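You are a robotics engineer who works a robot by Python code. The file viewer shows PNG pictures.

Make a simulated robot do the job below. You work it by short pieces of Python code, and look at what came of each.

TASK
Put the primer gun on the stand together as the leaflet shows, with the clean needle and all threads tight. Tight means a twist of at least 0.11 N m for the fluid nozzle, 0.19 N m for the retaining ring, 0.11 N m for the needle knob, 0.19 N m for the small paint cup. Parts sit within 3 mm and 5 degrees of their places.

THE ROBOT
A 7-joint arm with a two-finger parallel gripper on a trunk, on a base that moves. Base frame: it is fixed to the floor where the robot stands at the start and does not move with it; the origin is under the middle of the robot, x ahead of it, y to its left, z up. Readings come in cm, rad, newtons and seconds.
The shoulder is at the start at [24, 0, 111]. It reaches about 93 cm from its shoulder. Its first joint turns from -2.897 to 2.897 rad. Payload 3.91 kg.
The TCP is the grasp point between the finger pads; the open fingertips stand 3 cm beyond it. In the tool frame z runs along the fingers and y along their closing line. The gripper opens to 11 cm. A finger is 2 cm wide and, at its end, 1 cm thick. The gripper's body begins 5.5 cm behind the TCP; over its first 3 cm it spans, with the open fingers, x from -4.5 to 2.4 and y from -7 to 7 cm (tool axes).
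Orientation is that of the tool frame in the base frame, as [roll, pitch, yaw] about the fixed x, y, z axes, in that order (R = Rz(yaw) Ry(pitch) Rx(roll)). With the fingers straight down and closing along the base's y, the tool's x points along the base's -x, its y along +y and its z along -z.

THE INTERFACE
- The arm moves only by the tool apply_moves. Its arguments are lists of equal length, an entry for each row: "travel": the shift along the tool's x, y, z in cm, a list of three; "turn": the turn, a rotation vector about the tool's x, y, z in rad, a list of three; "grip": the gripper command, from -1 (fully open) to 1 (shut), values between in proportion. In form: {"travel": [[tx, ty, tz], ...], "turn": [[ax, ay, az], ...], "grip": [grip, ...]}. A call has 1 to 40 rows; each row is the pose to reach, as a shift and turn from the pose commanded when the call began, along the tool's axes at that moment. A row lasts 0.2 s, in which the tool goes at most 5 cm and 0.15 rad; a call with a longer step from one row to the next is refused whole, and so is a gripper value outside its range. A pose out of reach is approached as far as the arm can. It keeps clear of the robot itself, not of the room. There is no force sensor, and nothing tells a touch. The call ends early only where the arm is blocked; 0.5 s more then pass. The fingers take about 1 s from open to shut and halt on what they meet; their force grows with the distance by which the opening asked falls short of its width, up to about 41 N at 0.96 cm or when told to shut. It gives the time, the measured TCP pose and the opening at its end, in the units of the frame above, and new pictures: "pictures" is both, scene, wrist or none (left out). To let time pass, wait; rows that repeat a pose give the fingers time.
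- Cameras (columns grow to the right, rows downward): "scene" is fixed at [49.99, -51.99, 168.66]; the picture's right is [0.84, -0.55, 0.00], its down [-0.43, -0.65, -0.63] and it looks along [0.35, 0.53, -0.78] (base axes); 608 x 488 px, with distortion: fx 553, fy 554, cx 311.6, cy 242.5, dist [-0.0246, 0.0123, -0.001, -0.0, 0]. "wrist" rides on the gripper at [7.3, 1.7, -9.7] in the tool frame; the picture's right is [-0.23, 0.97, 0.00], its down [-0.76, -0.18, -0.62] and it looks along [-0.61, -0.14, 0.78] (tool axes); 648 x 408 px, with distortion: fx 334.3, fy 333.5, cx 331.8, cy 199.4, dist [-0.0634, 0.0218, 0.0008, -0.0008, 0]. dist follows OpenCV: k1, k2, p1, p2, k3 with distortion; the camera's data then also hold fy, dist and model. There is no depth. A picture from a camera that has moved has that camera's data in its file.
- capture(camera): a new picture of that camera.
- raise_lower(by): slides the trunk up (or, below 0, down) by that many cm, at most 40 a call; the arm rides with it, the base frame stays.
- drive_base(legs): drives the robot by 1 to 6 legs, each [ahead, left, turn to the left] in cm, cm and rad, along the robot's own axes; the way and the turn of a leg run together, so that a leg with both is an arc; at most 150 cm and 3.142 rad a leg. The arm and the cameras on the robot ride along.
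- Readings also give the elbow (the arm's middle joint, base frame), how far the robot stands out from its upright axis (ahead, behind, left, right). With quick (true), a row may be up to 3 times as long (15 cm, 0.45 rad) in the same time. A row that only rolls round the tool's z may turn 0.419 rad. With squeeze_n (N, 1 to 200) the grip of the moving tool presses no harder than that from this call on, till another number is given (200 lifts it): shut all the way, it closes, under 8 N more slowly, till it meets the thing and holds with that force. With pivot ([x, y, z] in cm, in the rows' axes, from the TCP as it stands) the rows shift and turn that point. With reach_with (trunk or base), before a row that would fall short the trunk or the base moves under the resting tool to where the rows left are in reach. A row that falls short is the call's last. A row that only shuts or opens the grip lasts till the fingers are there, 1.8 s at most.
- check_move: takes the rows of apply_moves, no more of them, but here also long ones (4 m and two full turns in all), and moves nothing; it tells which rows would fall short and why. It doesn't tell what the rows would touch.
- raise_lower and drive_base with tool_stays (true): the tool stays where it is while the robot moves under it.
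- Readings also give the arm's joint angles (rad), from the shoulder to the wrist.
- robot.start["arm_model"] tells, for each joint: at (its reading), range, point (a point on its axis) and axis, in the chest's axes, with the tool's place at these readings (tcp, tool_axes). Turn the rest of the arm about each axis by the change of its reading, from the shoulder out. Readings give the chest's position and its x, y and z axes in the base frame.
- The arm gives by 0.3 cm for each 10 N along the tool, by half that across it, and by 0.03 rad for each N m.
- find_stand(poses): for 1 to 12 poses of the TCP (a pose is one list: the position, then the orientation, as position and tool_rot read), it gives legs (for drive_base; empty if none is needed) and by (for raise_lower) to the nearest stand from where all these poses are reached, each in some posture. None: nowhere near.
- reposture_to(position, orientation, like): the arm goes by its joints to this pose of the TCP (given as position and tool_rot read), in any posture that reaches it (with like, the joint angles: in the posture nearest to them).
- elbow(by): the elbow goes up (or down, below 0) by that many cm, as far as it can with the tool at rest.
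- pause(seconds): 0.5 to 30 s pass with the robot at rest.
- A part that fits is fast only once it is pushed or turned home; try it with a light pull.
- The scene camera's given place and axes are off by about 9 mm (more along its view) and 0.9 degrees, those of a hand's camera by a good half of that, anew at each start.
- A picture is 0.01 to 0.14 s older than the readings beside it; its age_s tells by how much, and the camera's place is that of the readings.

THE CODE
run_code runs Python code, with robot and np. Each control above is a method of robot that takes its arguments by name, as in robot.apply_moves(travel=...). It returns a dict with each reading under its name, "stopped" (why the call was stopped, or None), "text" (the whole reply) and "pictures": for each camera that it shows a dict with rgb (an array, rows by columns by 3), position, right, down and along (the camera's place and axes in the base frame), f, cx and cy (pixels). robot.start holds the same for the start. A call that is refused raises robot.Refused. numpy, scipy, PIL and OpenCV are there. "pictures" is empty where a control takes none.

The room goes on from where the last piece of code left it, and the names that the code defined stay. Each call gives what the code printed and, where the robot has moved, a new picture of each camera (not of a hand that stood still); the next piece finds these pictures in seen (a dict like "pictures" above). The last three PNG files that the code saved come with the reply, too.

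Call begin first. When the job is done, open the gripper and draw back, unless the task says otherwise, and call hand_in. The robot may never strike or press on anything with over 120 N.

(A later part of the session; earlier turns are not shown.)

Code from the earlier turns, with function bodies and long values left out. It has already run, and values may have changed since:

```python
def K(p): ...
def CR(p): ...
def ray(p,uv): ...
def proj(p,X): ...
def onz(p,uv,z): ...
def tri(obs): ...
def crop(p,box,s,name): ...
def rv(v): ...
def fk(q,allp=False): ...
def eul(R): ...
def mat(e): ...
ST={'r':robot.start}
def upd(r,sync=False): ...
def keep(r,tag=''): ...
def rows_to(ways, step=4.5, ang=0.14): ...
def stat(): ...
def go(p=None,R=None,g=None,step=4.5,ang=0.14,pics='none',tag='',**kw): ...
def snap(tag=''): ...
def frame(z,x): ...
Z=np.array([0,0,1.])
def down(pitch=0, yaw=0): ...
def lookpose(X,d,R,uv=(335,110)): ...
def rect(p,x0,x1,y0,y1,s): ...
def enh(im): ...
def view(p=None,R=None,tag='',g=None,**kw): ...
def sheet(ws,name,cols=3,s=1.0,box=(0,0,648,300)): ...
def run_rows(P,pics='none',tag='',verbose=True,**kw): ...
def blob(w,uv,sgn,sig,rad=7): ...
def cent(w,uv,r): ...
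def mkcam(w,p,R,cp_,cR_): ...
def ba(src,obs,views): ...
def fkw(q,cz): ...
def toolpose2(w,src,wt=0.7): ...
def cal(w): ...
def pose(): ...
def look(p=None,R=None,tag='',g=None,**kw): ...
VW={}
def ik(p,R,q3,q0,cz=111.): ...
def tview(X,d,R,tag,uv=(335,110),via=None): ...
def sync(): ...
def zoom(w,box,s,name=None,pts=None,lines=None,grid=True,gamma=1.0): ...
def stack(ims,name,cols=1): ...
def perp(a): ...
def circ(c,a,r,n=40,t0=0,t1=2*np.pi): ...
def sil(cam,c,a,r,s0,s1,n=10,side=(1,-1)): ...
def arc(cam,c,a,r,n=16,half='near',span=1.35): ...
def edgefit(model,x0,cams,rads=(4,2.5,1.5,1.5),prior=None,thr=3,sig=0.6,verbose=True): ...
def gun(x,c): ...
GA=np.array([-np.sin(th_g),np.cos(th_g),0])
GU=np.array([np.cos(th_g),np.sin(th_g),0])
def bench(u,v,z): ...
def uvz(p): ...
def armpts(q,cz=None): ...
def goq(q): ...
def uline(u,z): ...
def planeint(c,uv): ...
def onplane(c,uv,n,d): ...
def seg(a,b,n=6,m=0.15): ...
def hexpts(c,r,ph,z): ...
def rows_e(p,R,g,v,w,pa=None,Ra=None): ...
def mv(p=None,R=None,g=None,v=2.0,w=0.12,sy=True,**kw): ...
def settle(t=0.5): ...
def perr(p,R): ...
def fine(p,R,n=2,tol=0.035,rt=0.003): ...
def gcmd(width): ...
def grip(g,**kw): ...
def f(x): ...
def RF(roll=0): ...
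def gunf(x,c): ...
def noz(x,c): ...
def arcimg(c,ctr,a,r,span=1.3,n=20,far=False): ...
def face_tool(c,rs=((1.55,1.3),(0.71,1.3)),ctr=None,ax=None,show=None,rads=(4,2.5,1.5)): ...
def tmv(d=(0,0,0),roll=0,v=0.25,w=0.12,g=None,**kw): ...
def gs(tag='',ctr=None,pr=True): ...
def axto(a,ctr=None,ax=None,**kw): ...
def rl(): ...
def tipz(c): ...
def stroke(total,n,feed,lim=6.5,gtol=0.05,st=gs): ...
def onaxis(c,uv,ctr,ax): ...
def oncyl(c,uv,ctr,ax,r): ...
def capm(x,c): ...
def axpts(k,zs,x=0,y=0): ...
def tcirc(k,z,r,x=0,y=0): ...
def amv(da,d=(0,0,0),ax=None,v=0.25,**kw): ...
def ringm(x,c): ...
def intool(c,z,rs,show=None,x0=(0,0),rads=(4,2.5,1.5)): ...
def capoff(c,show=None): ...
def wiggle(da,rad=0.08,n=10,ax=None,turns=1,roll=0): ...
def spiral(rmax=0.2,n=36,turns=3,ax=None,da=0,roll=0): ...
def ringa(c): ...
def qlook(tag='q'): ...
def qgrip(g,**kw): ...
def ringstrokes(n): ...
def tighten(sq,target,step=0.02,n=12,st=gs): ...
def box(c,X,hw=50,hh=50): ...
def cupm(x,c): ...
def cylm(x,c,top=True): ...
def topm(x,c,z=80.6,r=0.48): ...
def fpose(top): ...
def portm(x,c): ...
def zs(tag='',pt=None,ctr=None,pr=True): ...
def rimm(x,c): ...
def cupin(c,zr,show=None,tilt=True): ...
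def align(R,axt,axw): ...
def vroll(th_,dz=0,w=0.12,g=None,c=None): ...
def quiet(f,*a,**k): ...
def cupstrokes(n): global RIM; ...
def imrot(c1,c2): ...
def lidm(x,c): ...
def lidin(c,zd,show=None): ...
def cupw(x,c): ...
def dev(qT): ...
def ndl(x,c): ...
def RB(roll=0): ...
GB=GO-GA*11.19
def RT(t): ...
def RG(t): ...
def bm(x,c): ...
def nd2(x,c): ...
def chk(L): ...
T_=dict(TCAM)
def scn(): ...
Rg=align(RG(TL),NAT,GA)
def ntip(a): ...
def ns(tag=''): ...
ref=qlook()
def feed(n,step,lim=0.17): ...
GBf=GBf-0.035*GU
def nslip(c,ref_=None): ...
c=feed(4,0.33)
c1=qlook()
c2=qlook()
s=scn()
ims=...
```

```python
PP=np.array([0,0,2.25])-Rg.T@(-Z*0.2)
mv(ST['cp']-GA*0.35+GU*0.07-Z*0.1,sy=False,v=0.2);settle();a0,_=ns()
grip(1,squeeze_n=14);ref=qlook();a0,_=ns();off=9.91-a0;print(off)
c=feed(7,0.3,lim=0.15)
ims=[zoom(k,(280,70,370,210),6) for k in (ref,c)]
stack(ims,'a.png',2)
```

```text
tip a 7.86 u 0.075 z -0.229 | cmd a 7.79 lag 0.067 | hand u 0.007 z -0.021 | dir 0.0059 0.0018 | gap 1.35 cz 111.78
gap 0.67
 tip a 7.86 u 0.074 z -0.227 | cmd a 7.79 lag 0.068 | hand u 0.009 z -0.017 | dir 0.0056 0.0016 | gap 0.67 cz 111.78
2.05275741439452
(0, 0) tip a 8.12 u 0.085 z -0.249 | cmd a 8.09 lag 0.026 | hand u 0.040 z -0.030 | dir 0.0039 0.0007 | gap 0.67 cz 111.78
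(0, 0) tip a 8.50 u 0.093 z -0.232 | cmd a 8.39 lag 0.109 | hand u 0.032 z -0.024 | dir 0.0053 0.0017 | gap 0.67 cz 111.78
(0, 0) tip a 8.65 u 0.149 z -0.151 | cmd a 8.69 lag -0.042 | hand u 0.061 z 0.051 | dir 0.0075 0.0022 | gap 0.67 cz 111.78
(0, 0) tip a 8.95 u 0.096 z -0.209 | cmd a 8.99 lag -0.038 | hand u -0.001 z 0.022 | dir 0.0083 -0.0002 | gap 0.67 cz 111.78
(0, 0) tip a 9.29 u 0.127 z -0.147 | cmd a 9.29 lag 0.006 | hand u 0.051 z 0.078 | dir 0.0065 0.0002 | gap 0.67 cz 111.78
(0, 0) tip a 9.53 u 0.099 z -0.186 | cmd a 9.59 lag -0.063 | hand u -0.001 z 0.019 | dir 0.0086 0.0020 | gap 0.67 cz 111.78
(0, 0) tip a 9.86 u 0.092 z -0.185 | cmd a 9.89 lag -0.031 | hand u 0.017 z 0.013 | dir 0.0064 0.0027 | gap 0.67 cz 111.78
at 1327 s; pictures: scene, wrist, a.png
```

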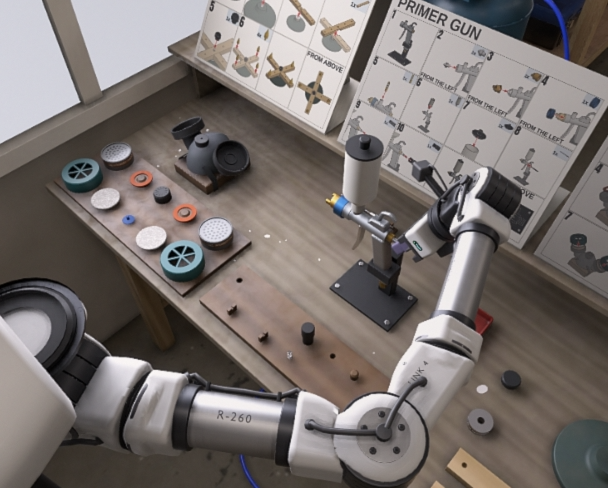

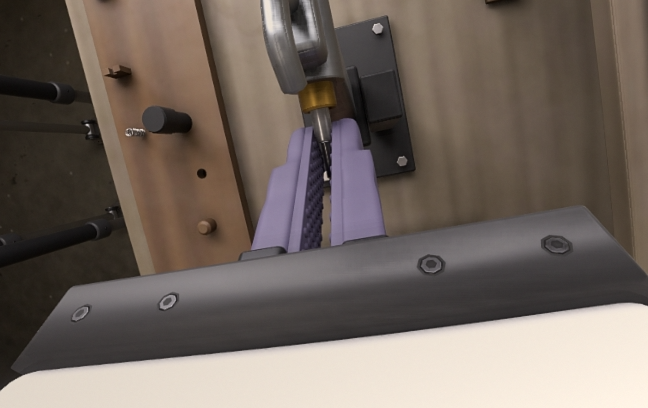

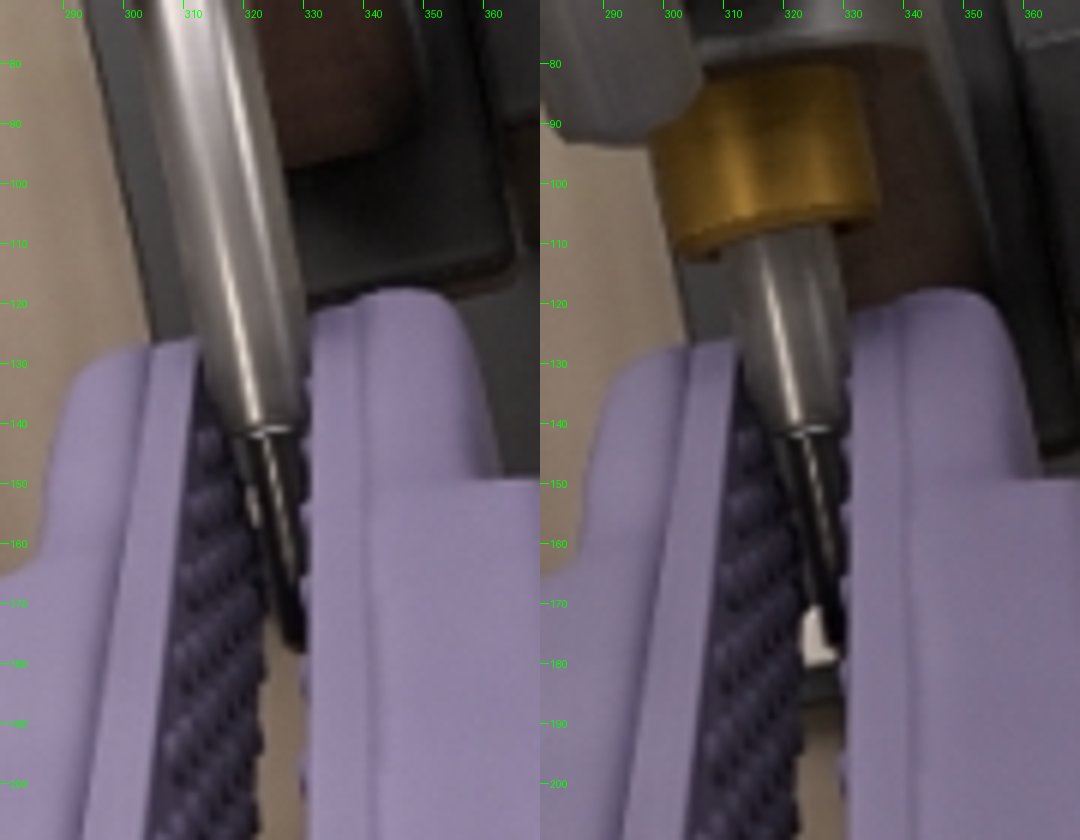

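```python
ims=[zoom(c,(295,85,345,190),7)]
for k in range(3):
    c=feed(1,0.14,lim=0.15);ims.append(zoom(c,(295,85,345,190),7))
    if ns()[1]<-0.15: break
stack(ims,'b.png',4)
```

```text
(0, 0) tip a 9.92 u 0.091 z -0.176 | cmd a 10.03 lag -0.106 | hand u -0.003 z 0.019 | dir 0.0081 0.0029 | gap 0.67 cz 111.78
 tip a 9.92 u 0.091 z -0.176 | cmd a 10.03 lag -0.106 | hand u -0.003 z 0.019 | dir 0.0081 0.0029 | gap 0.67 cz 111.78
(0, 0) tip a 9.95 u 0.077 z -0.213 | cmd a 10.17 lag -0.224 | hand u -0.021 z 0.006 | dir 0.0084 0.0008 | gap 0.67 cz 111.78
resist
 tip a 9.95 u 0.077 z -0.213 | cmd a 10.17 lag -0.224 | hand u -0.021 z 0.006 | dir 0.0084 0.0008 | gap 0.67 cz 111.78
at 1329 s; pictures: scene, wrist, b.png
```

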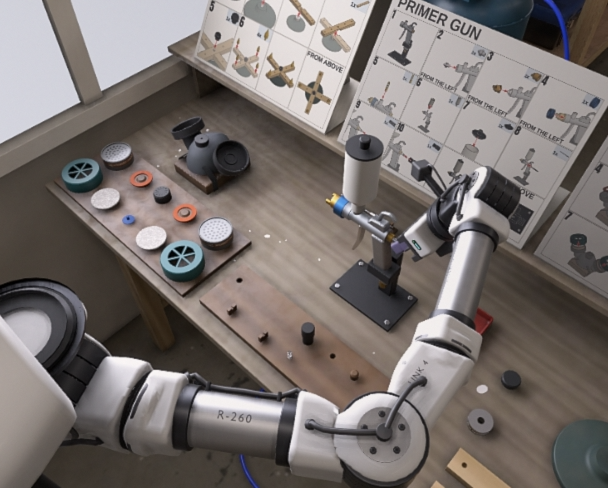

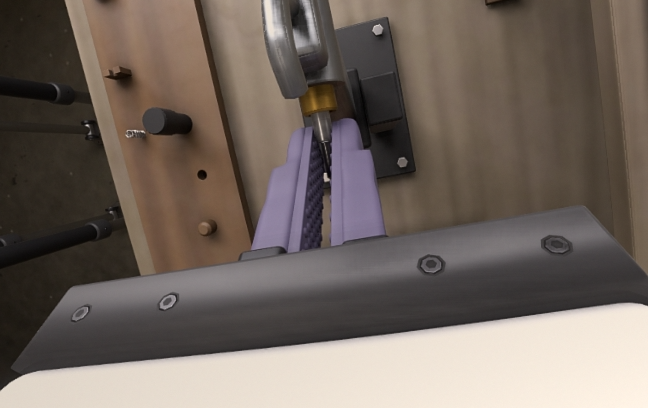

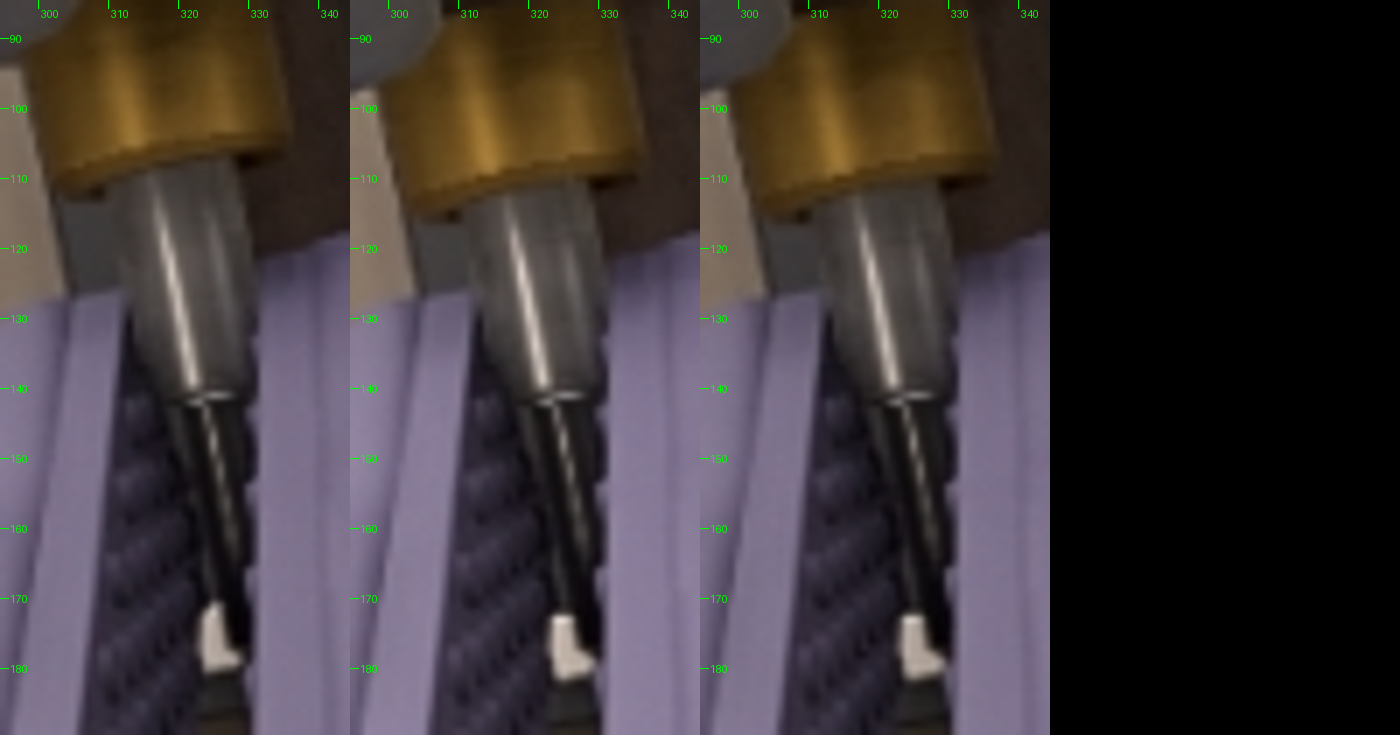

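```python
wiggle(0,rad=0.07,n=14,turns=2);c=qlook();ns();ims=[zoom(c,(295,85,345,190),7)]
amv(-0.2);settle();ns();grip(gcmd(1.6));c=qlook();ims.append(zoom(c,(295,85,345,190),7))
amv(-2.5,v=0.3);c=look(tag='n30');ims.append(zoom(c,(295,30,345,135),7,pts=[GBf-GA*d for d in (0,1.2,2.75)]))
stack(ims,'a.png',3)
```

```text
tip a 9.91 u 0.112 z -0.216 | cmd a 10.17 lag -0.263 | hand u -0.004 z 0.037 | dir 0.0100 -0.0022 | gap 0.67 cz 111.78
 tip a 9.94 u 0.071 z -0.218 | cmd a 9.97 lag -0.024 | hand u -0.022 z 0.005 | dir 0.0080 0.0004 | gap 0.67 cz 111.78
gap 1.55
n30 t 1338.3 P [ 96.308 -13.776  97.777] P-cmd [ 0.019  0.102 -0.075] rot [ 3.061  0.867 -3.202] gap 1.55 q [ 1.124  1.559 -1.459  1.428 -1.096  1.525 -1.26 ] cz 111.78
at 1338 s; pictures: scene, wrist, a.png
```

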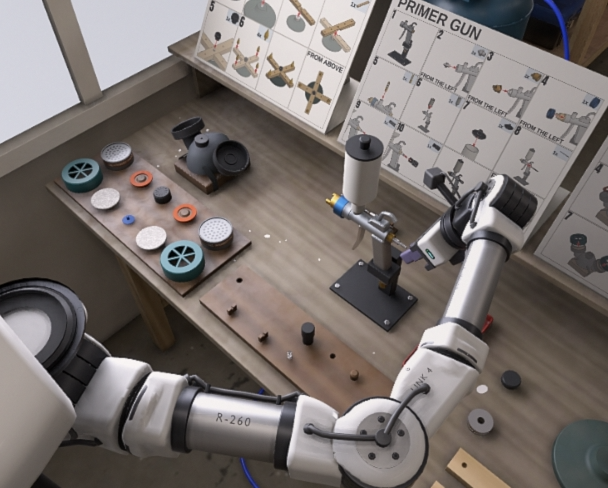

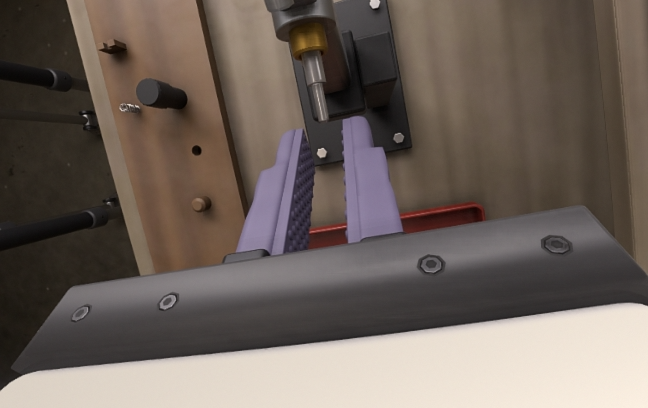

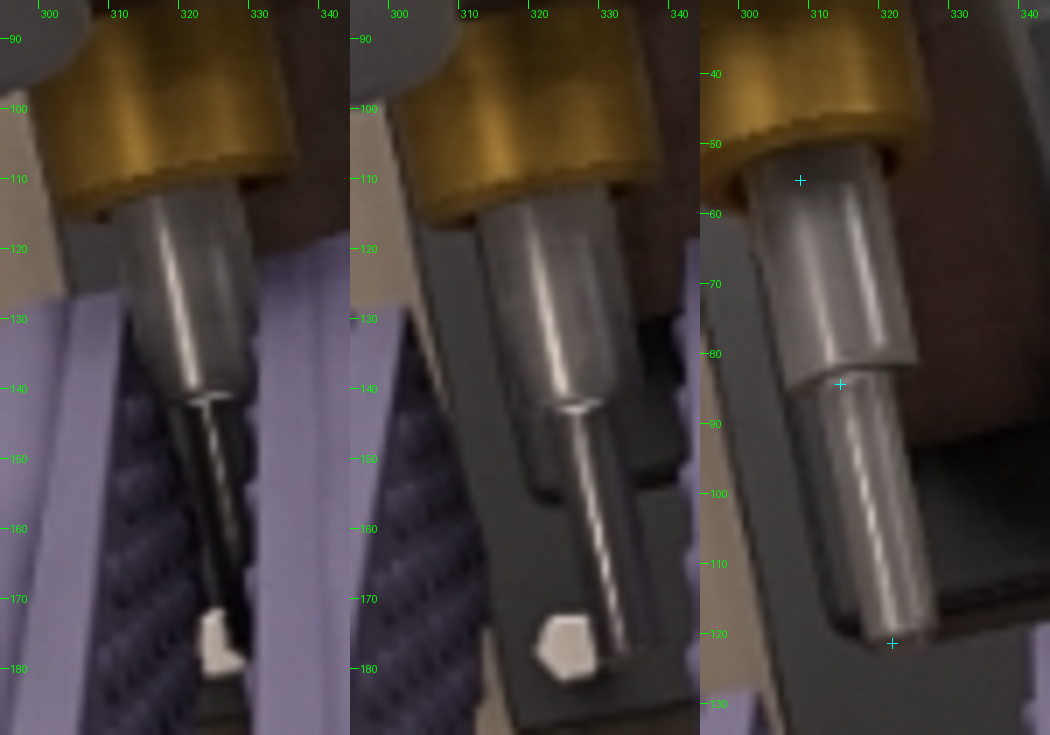

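```python
amv(-3,v=0.8)
mv(bench(76,-38,100),RT(0.3),v=2.0,g=gcmd(4.0))
SP=bench(68.4,-27.97,79.5);KN=bench(73.14,-27.94,82.29)
R0=RT(0)
mv(SP+Z*9,R0,v=1.5);look(tag='s10')
mv(KN+Z*6.0,R0,v=1.0);look(tag='s11')
mv(bench(70.5,-34.5,88),RT(0.5),v=1.0);look(tag='s12')
ims=[]
for t in ['s10','s11','s12']:
    c=VW[t];ims.append(zoom(c,box(c,(SP+KN)/2-Z*0.5,85,60),5,pts=[SP,KN]))
stack(ims,'b.png',2)
```

```text
s10 t 1346.3 P [ 73.254 -10.055  88.462] P-cmd [ 0.03  -0.097 -0.038] rot [ 0.997  2.473 -0.465] gap 3.99 q [ 1.304  1.731 -1.726  2.396 -1.573  1.347 -0.492] cz 111.75
s11 t 1348.4 P [77.7   -8.695 88.373] P-cmd [-0.105  0.048  0.083] rot [ 2.417  2.574 -3.305] gap 3.99 q [ 1.21   1.719 -1.73   2.25  -1.55   1.354 -0.55 ] cz 111.75
s12 t 1351.4 P [ 76.946 -15.773  88.023] P-cmd [ 0.055 -0.018  0.023] rot [-0.16  -1.823  4.675] gap 3.99 q [ 1.613  1.485 -1.686  2.149 -1.264  1.276 -1.1  ] cz 111.75
at 1351 s; pictures: scene, wrist, b.png
```

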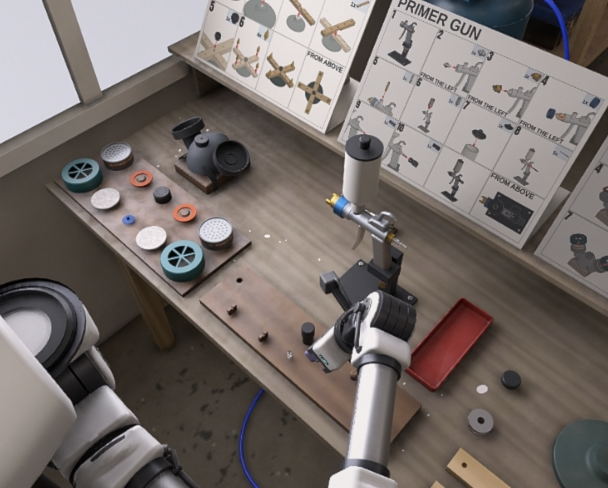

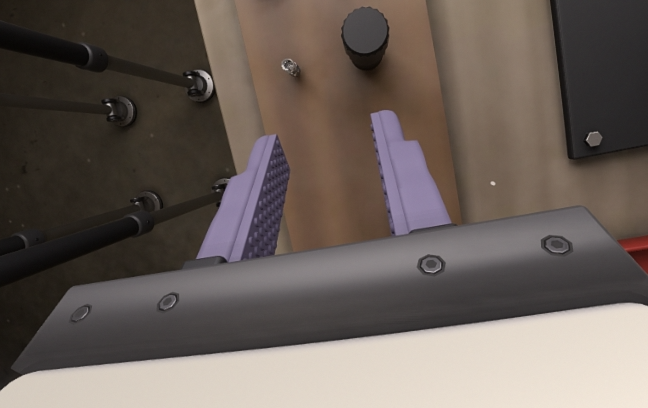

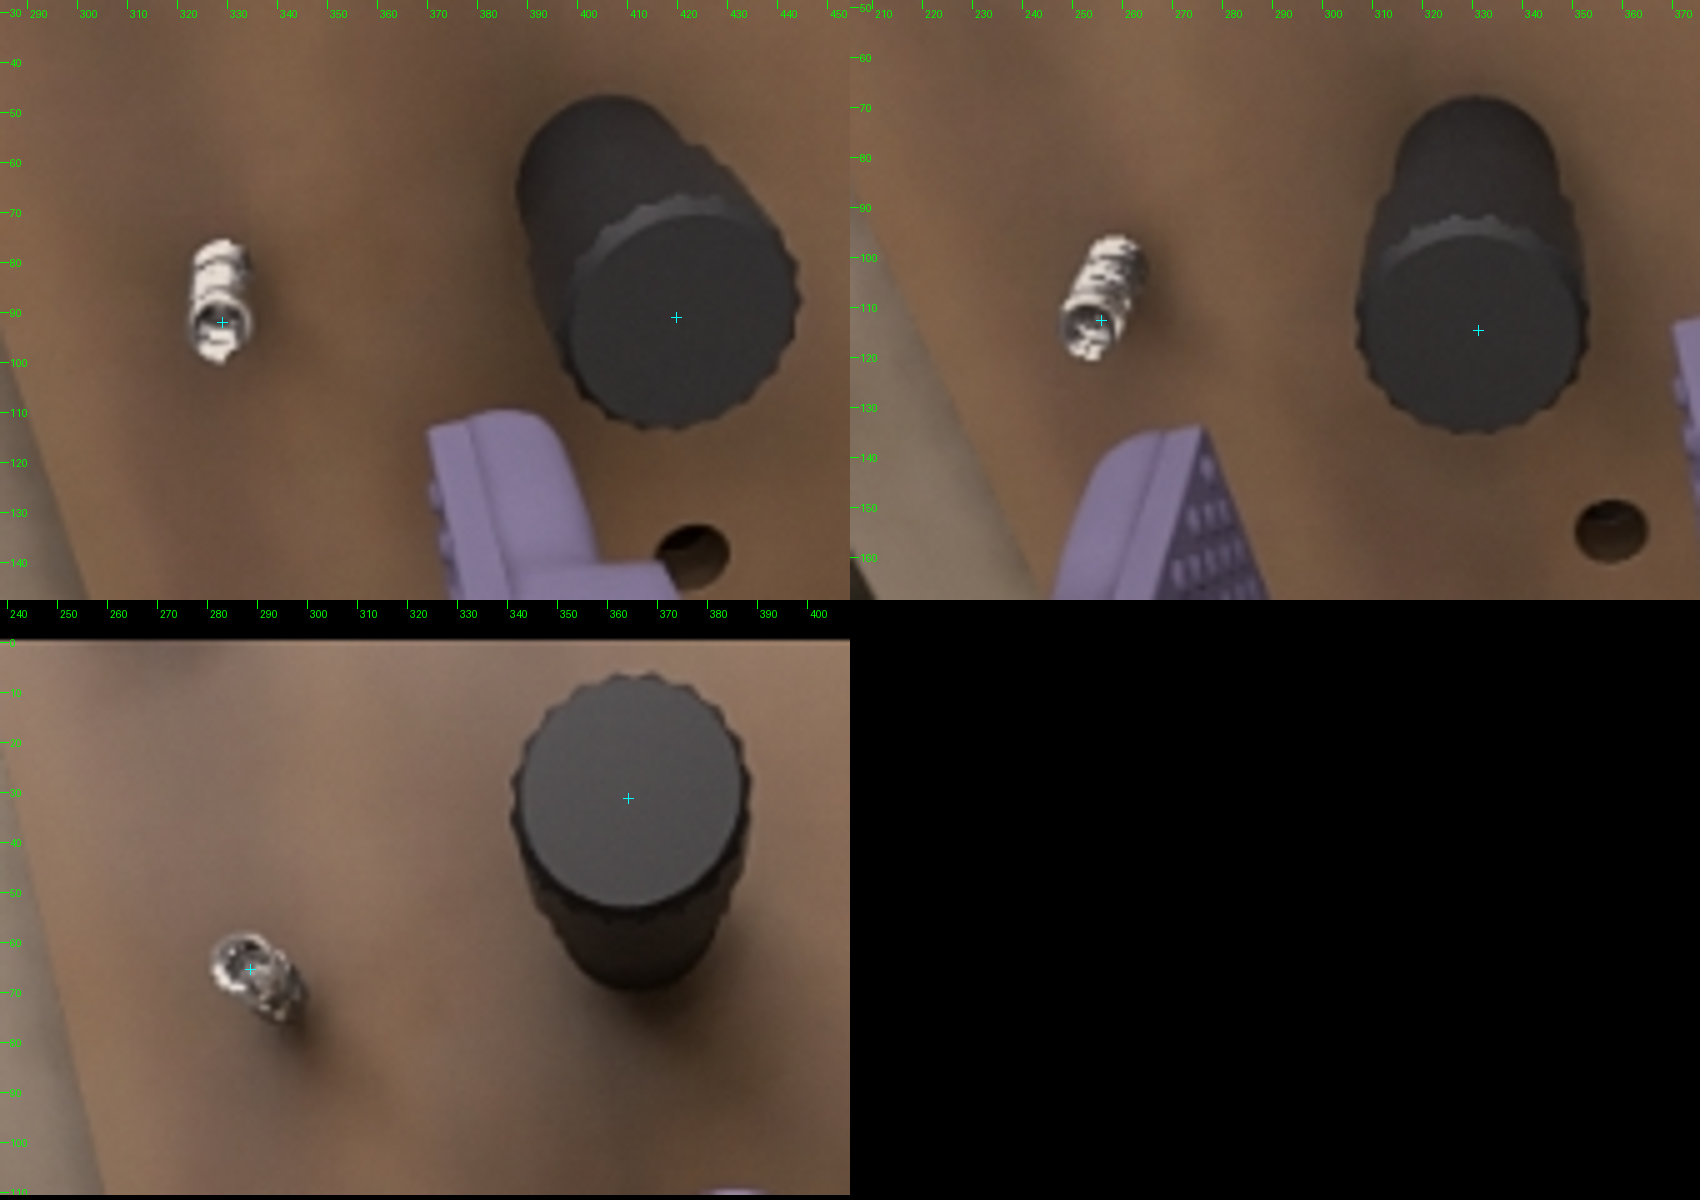

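```python
X,res=tri([(VW['s10'],np.array((328.4,93.3))),(VW['s11'],np.array((253.9,113.9))),(VW['s12'],np.array((287.3,64.3)))]);print(uvz(X),res);SP=X
X,res=tri([(VW['s10'],np.array((328.7,81))),(VW['s11'],np.array((259,101))),(VW['s12'],np.array((294.3,70.7)))]);print(uvz(X),res)
mv(SP+Z*7.5,R0,v=1.0,g=gcmd(2.4));mv(SP+Z*4.0,R0,v=0.4);fine(SP+Z*4.0,R0);c=look(tag='s13')
zoom(c,(290,70,370,170),10,'a.png',lines=[circ(SP,Z,0.42,24),circ(SP*[1,1,0]+Z*77.7,Z,0.42,24)])
```

```text
[ 68.364 -27.942  79.745] [array([-0.2, -0.1]), array([0.5, 0.1]), array([-0.3, -0.1])]
[ 68.338 -27.915  77.721] [array([-0.5,  0.3]), array([ 0.8, -0.1]), array([-0.3, -0.2])]
fine [ 0.018 -0.06   0.046] [-1.375 -0.573 -0.605] q [ 1.274  1.681 -1.847  2.379 -1.696  1.302 -0.464] cz 111.33
s13 t 1358.8 P [ 73.206 -10.002  83.783] P-cmd [-0.077 -0.076  0.045] rot [ 0.958 -3.948 -0.487] gap 2.37 q [ 1.274  1.681 -1.847  2.379 -1.696  1.302 -0.464] cz 111.33
at 1359 s; pictures: scene, wrist, a.png
```

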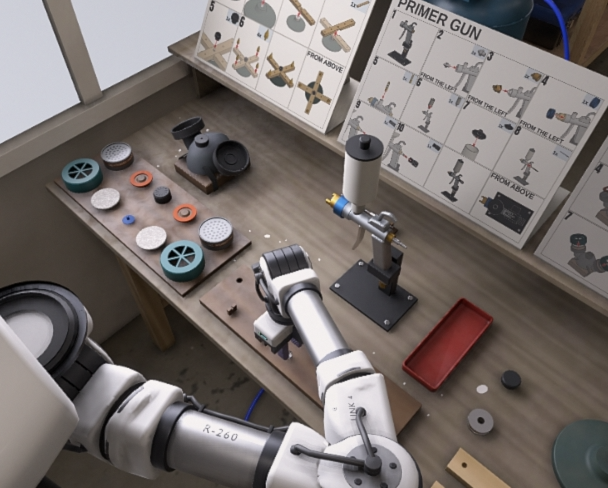

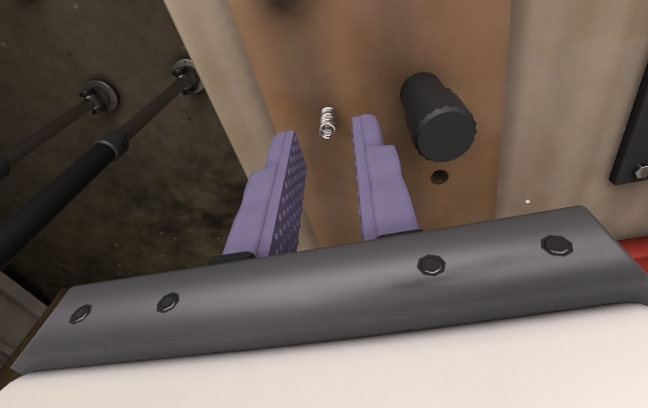

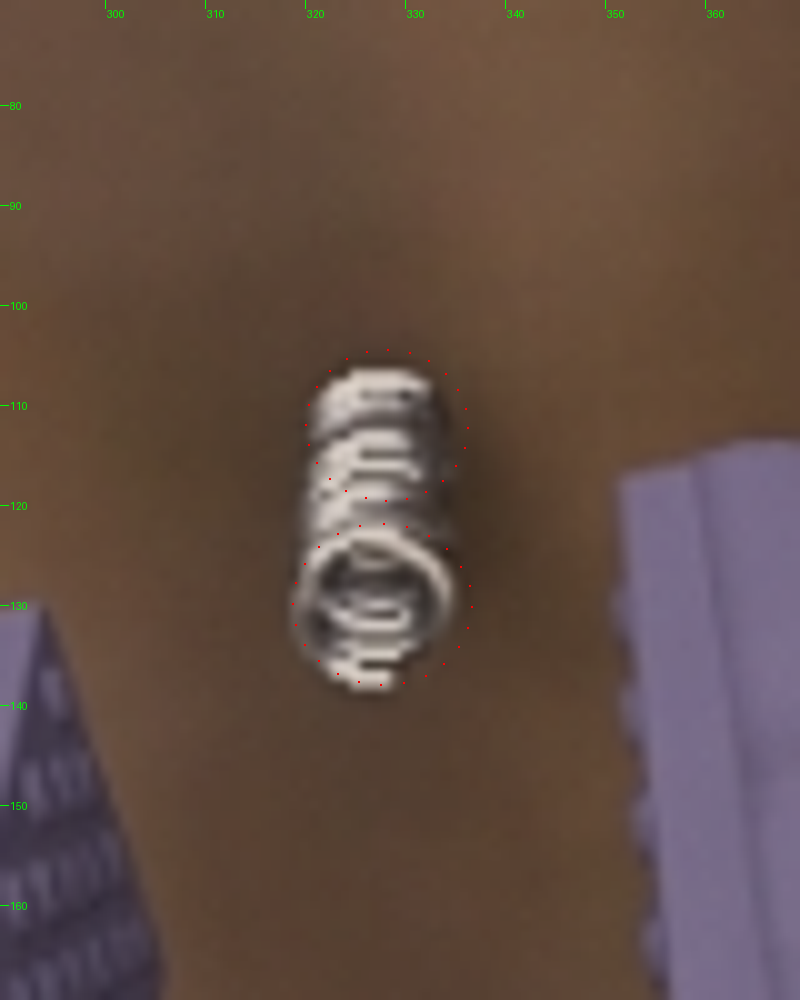

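```python
Xs=onz(c,np.array((326.7,130.4)),79.72);print(uvz(Xs));SP=np.array([*(0.7*Xs+0.3*SP)[:2],79.75])
Pg=SP*[1,1,0]+Z*81.45
mv(ST['cp']+(Pg+Z*0.6-c['P']),sy=False,v=0.3);fine(Pg+Z*0.5,R0);mv(ST['cp']-Z*0.5,sy=False,v=0.2);fine(Pg,R0)
c=look(tag='s14');T_['rgb']=c['rgb']
zt=c['P'][2]-79.75;zb=c['P'][2]-77.7;ez=np.array([0,0,1.])
zoom(T_,(285,100,370,190),10,'a.png',lines=[circ(ez*zt,ez,0.39,24),circ(ez*zb,ez,0.39,24)],pts=[[0.96,y,2.92] for y in (-1.2,1.2)])
```

```text
[ 68.308 -27.959  79.72 ]
fine [-0.01  -0.07   0.004] [-1.852 -0.827  0.005] q [ 1.264  1.658 -1.897  2.367 -1.747  1.283 -0.457] cz 111.33
fine [0.049 0.054 0.027] [3.469 6.353 1.076] q [ 1.26   1.649 -1.906  2.358 -1.749  1.278 -0.463] cz 111.33
s14 t 1367.0 P [73.201 -9.904 81.454] P-cmd [ 0.003  0.007 -0.032] rot [ 6.262 -1.631 -1.431] gap 2.37 q [ 1.26   1.649 -1.906  2.358 -1.749  1.278 -0.463] cz 111.33
at 1367 s; pictures: scene, wrist, a.png
```

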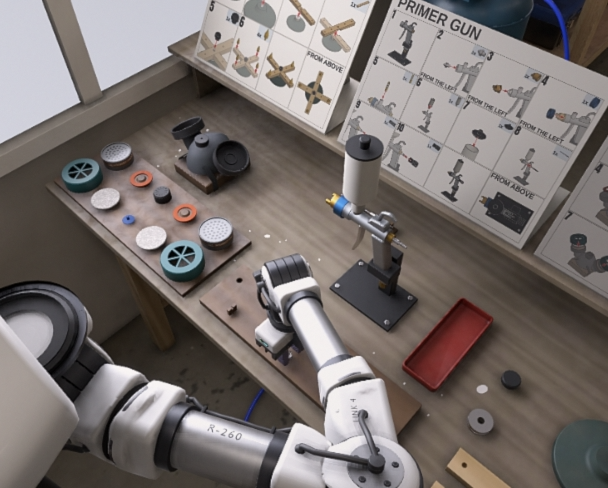

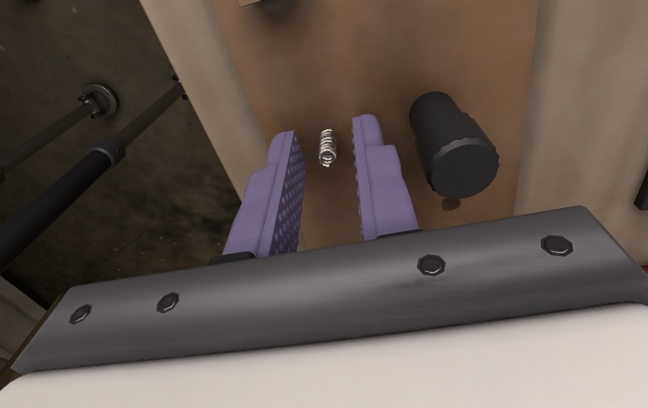

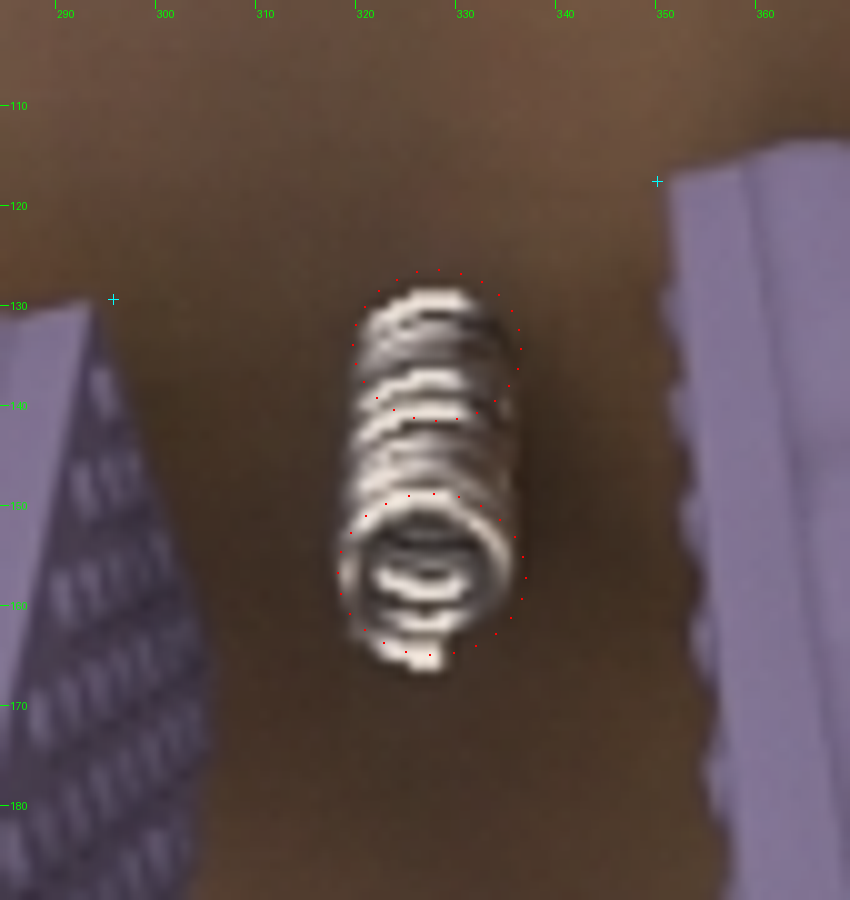

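```python
grip(gcmd(1.3));grip(1,squeeze_n=4);c0=qlook();grip(1,squeeze_n=12);c1=qlook()
mv(ST['cp']+Z*1.5,sy=False,v=0.2);c2=qlook()
mv(ST['cp']+Z*4,sy=False,v=0.6);c3=look(tag='s15')
ims=[]
for c in (c0,c1,c2,c3):
    T_['rgb']=c['rgb'];ims.append(zoom(T_,(305,110,350,180),9,lines=[circ(ez*zt,ez,0.39,24),circ(ez*zb,ez,0.39,24)]))
stack(ims,'b.png',4)
```

```text
gap 1.48
gap 0.67
gap 0.75
s15 t 1377.7 P [73.177 -9.993 86.956] P-cmd [-0.022 -0.083 -0.03 ] rot [ 6.739 -2.205  0.712] gap 0.75 q [ 1.293  1.728 -1.761  2.391 -1.593  1.326 -0.485] cz 111.33
at 1378 s; pictures: scene, wrist, b.png
```

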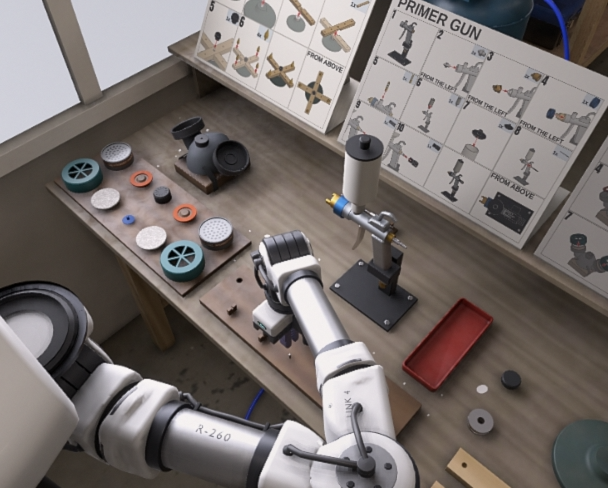

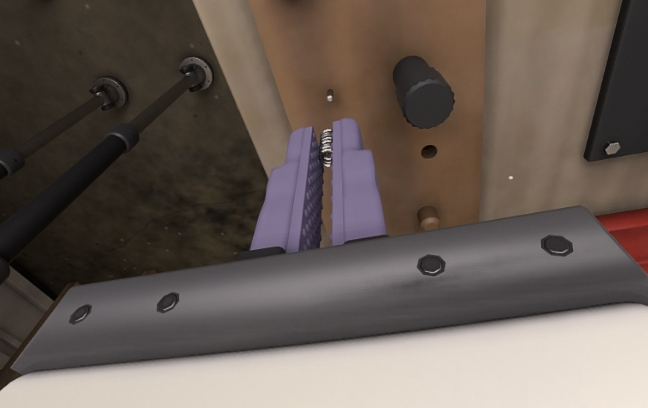

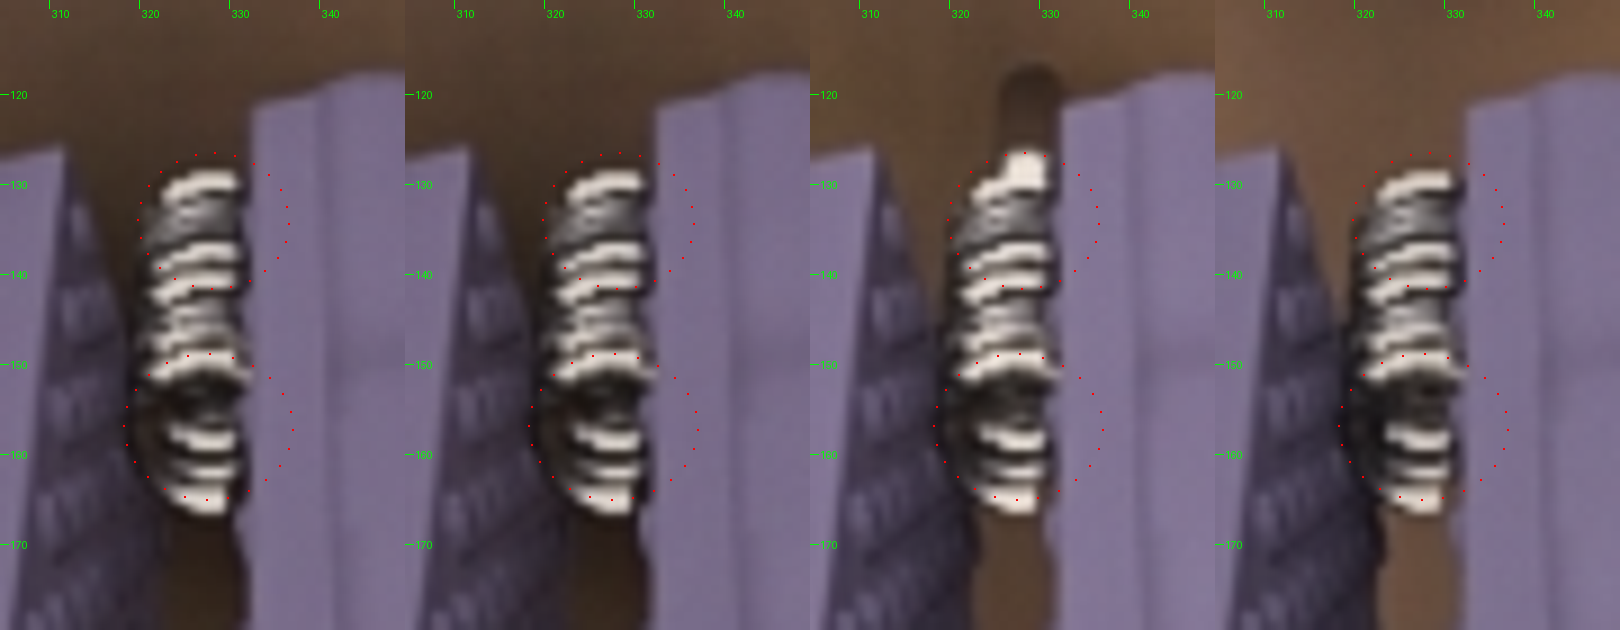

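```python
SF=np.array([-0.02,0,3.75])
mv(ST['cp']+Z*8,sy=False,v=1.2)
mv(bench(74,-38,102),RT(0.2),v=2.0)
mv(bench(84,-44,101),RG(1.0),v=2.0)
GBf=GB-0.03*GU-0.02*Z
TE=GBf-GA*2.75
def spos(d,R): return TE-GA*d-R@SF
mv(spos(2.0,RB(0))-GA*0.5,RB(0),v=1.5)
mv(spos(1.2,RB(0)),RB(0),v=0.35);fine(spos(1.2,RB(0)),RB(0));ca=look(tag='t1')
mv(spos(1.2,RB(-1.4)),RB(-1.4),v=0.35,w=0.14);fine(spos(1.2,RB(-1.4)),RB(-1.4));cb=look(tag='t2')
stack([zoom(c,(300,75,360,155),11,lines=[circ(TE,GA,0.25,20),circ(GBf-GA*1.22,GA,0.39,24),circ(GBf,GA,0.75,30)],gamma=0.7) for c in (ca,cb)],'a.png',2)
```

```text
fine [ 0.038 -0.007  0.02 ] [2.198 2.57  6.804] q [ 1.059  1.136 -1.22   0.967 -0.545  1.756 -1.55 ] cz 111.33
t1 t 1390.7 P [ 97.065 -16.275  96.062] P-cmd [ 0.057 -0.066 -0.04 ] rot [ 6.885  1.973 -0.93 ] gap 0.75 q [ 1.059  1.136 -1.22   0.967 -0.545  1.756 -1.55 ] cz 111.33
fine [ 0.017 -0.054 -0.082] [-2.506  3.784  6.067] q [ 0.995  1.025 -0.955  0.965 -0.764  1.833 -2.852] cz 111.45
t2 t 1396.8 P [ 97.02  -16.322  95.934] P-cmd [-0.001 -0.015 -0.004] rot [ 5.515 -0.728  0.428] gap 0.75 q [ 0.995  1.025 -0.955  0.965 -0.764  1.833 -2.852] cz 111.45
at 1397 s; pictures: scene, wrist, a.png
```

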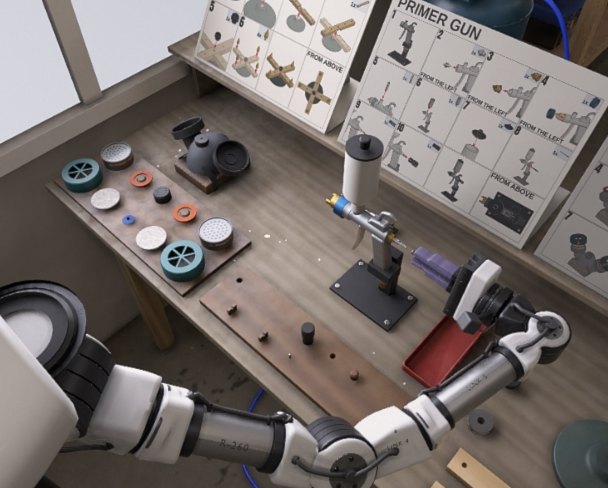

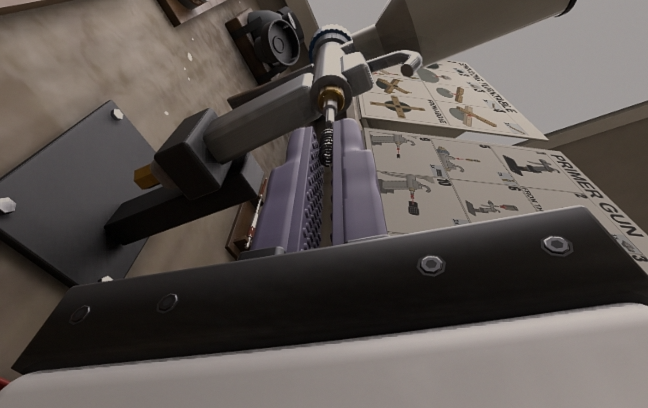

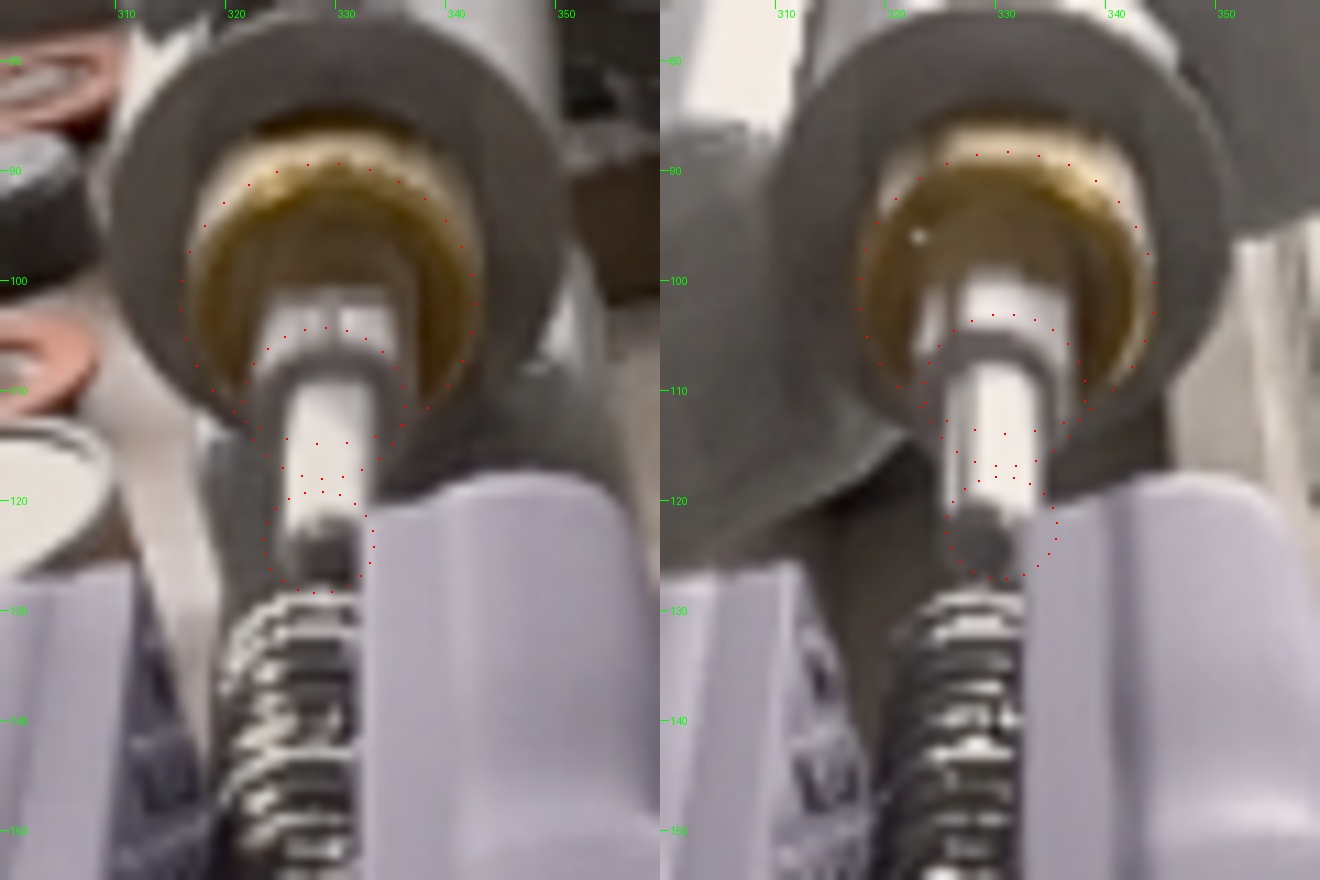

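```python
TE=GBf-GA*2.78-0.06*Z+0.02*GU
Rb=RB(0)
mv(spos(1.0,Rb),Rb,v=0.35,w=0.14);fine(spos(1.0,Rb),Rb)
amv(0.65,v=0.2);fine(spos(0.3,Rb),Rb,n=3);c=look(tag='t3')
def ss(tag=''):
    P,R=pose();X=P+R@SF-TE;C=ST['cp']+ST['cR']@SF-TE
    print('%s front a %.2f u %.3f z %.3f | cmd a %.2f lag %.3f | gap %.2f cz %.2f'%(tag,X@GA,X@GU,X[2],C@GA,(X-C)@GA,ST['r']['finger_gap'],ST['r']['chest position'][2]));return X@GA,(X-C)@GA
ss()
def sview(c):
    T_['rgb']=c['rgb'];z0=(TE-c['P'])@GA
    return zoom(T_,(305,85,355,170),10,lines=[circ(np.array([SF[0],0,z0+1.55]),ez,0.39,24),circ(np.array([SF[0],0,z0]),ez,0.25,16)],gamma=0.7)
stack([sview(c)],'b.png')
```

```text
fine [ 0.013 -0.031 -0.014] [-1.168  1.925 -0.787] q [ 1.066  1.133 -1.229  0.979 -0.546  1.742 -1.553] cz 111.47
fine [ 0.006 -0.103 -0.074] [-1.873  2.296 -2.824] q [ 1.072  1.124 -1.23   1.005 -0.552  1.723 -1.545] cz 111.47
t3 t 1407.3 P [ 96.832 -15.532  95.918] P-cmd [-0.032 -0.027  0.008] rot [-4.713  5.128 -0.424] gap 0.75 q [ 1.072  1.124 -1.23   1.005 -0.552  1.723 -1.545] cz 111.47
 front a -0.40 u -0.010 z -0.079 | cmd a -0.39 lag -0.010 | gap 0.75 cz 111.47
at 1407 s; pictures: scene, wrist, b.png
```

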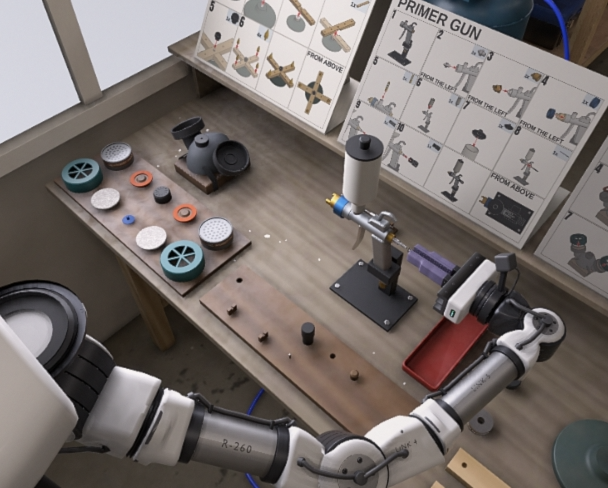

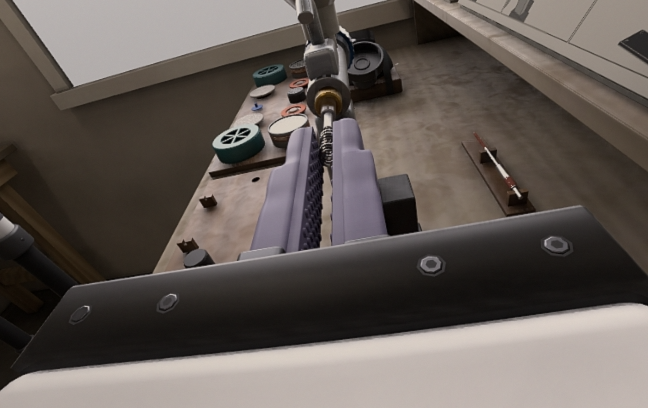

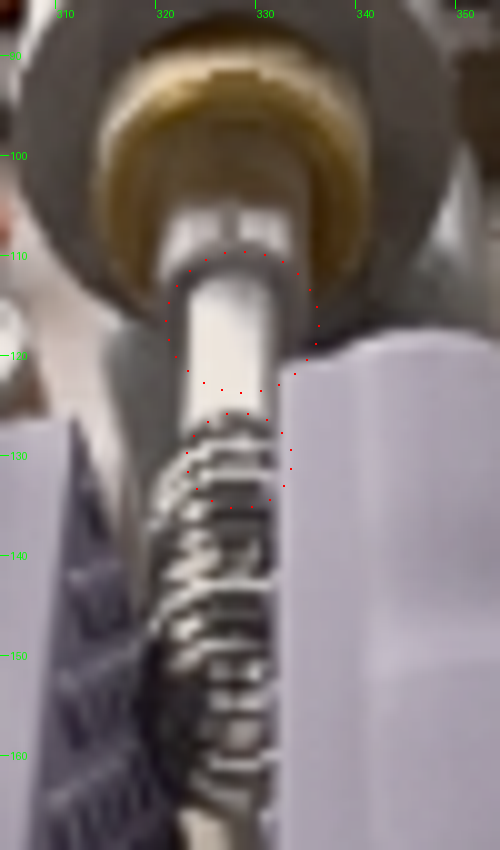

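```python
mv(ST['cp']+GA*0.25+Z*0.06-GU*0.035,sy=False,v=0.2);c=qlook();ss();ims=[sview(c)]
for k in range(3):
    amv(0.2,v=0.15);c=qlook();a,l=ss();ims.append(sview(c))
    if l<-0.12: break
stack(ims,'a.png',4)
```

```text
front a -0.06 u 0.013 z 0.073 | cmd a -0.14 lag 0.082 | gap 0.75 cz 111.47
 front a 0.10 u -0.007 z 0.110 | cmd a 0.06 lag 0.035 | gap 0.75 cz 111.47
 front a 0.25 u 0.034 z 0.103 | cmd a 0.26 lag -0.008 | gap 0.75 cz 111.47
 front a 0.52 u 0.005 z 0.035 | cmd a 0.46 lag 0.060 | gap 0.75 cz 111.47
at 1413 s; pictures: scene, wrist, a.png
```

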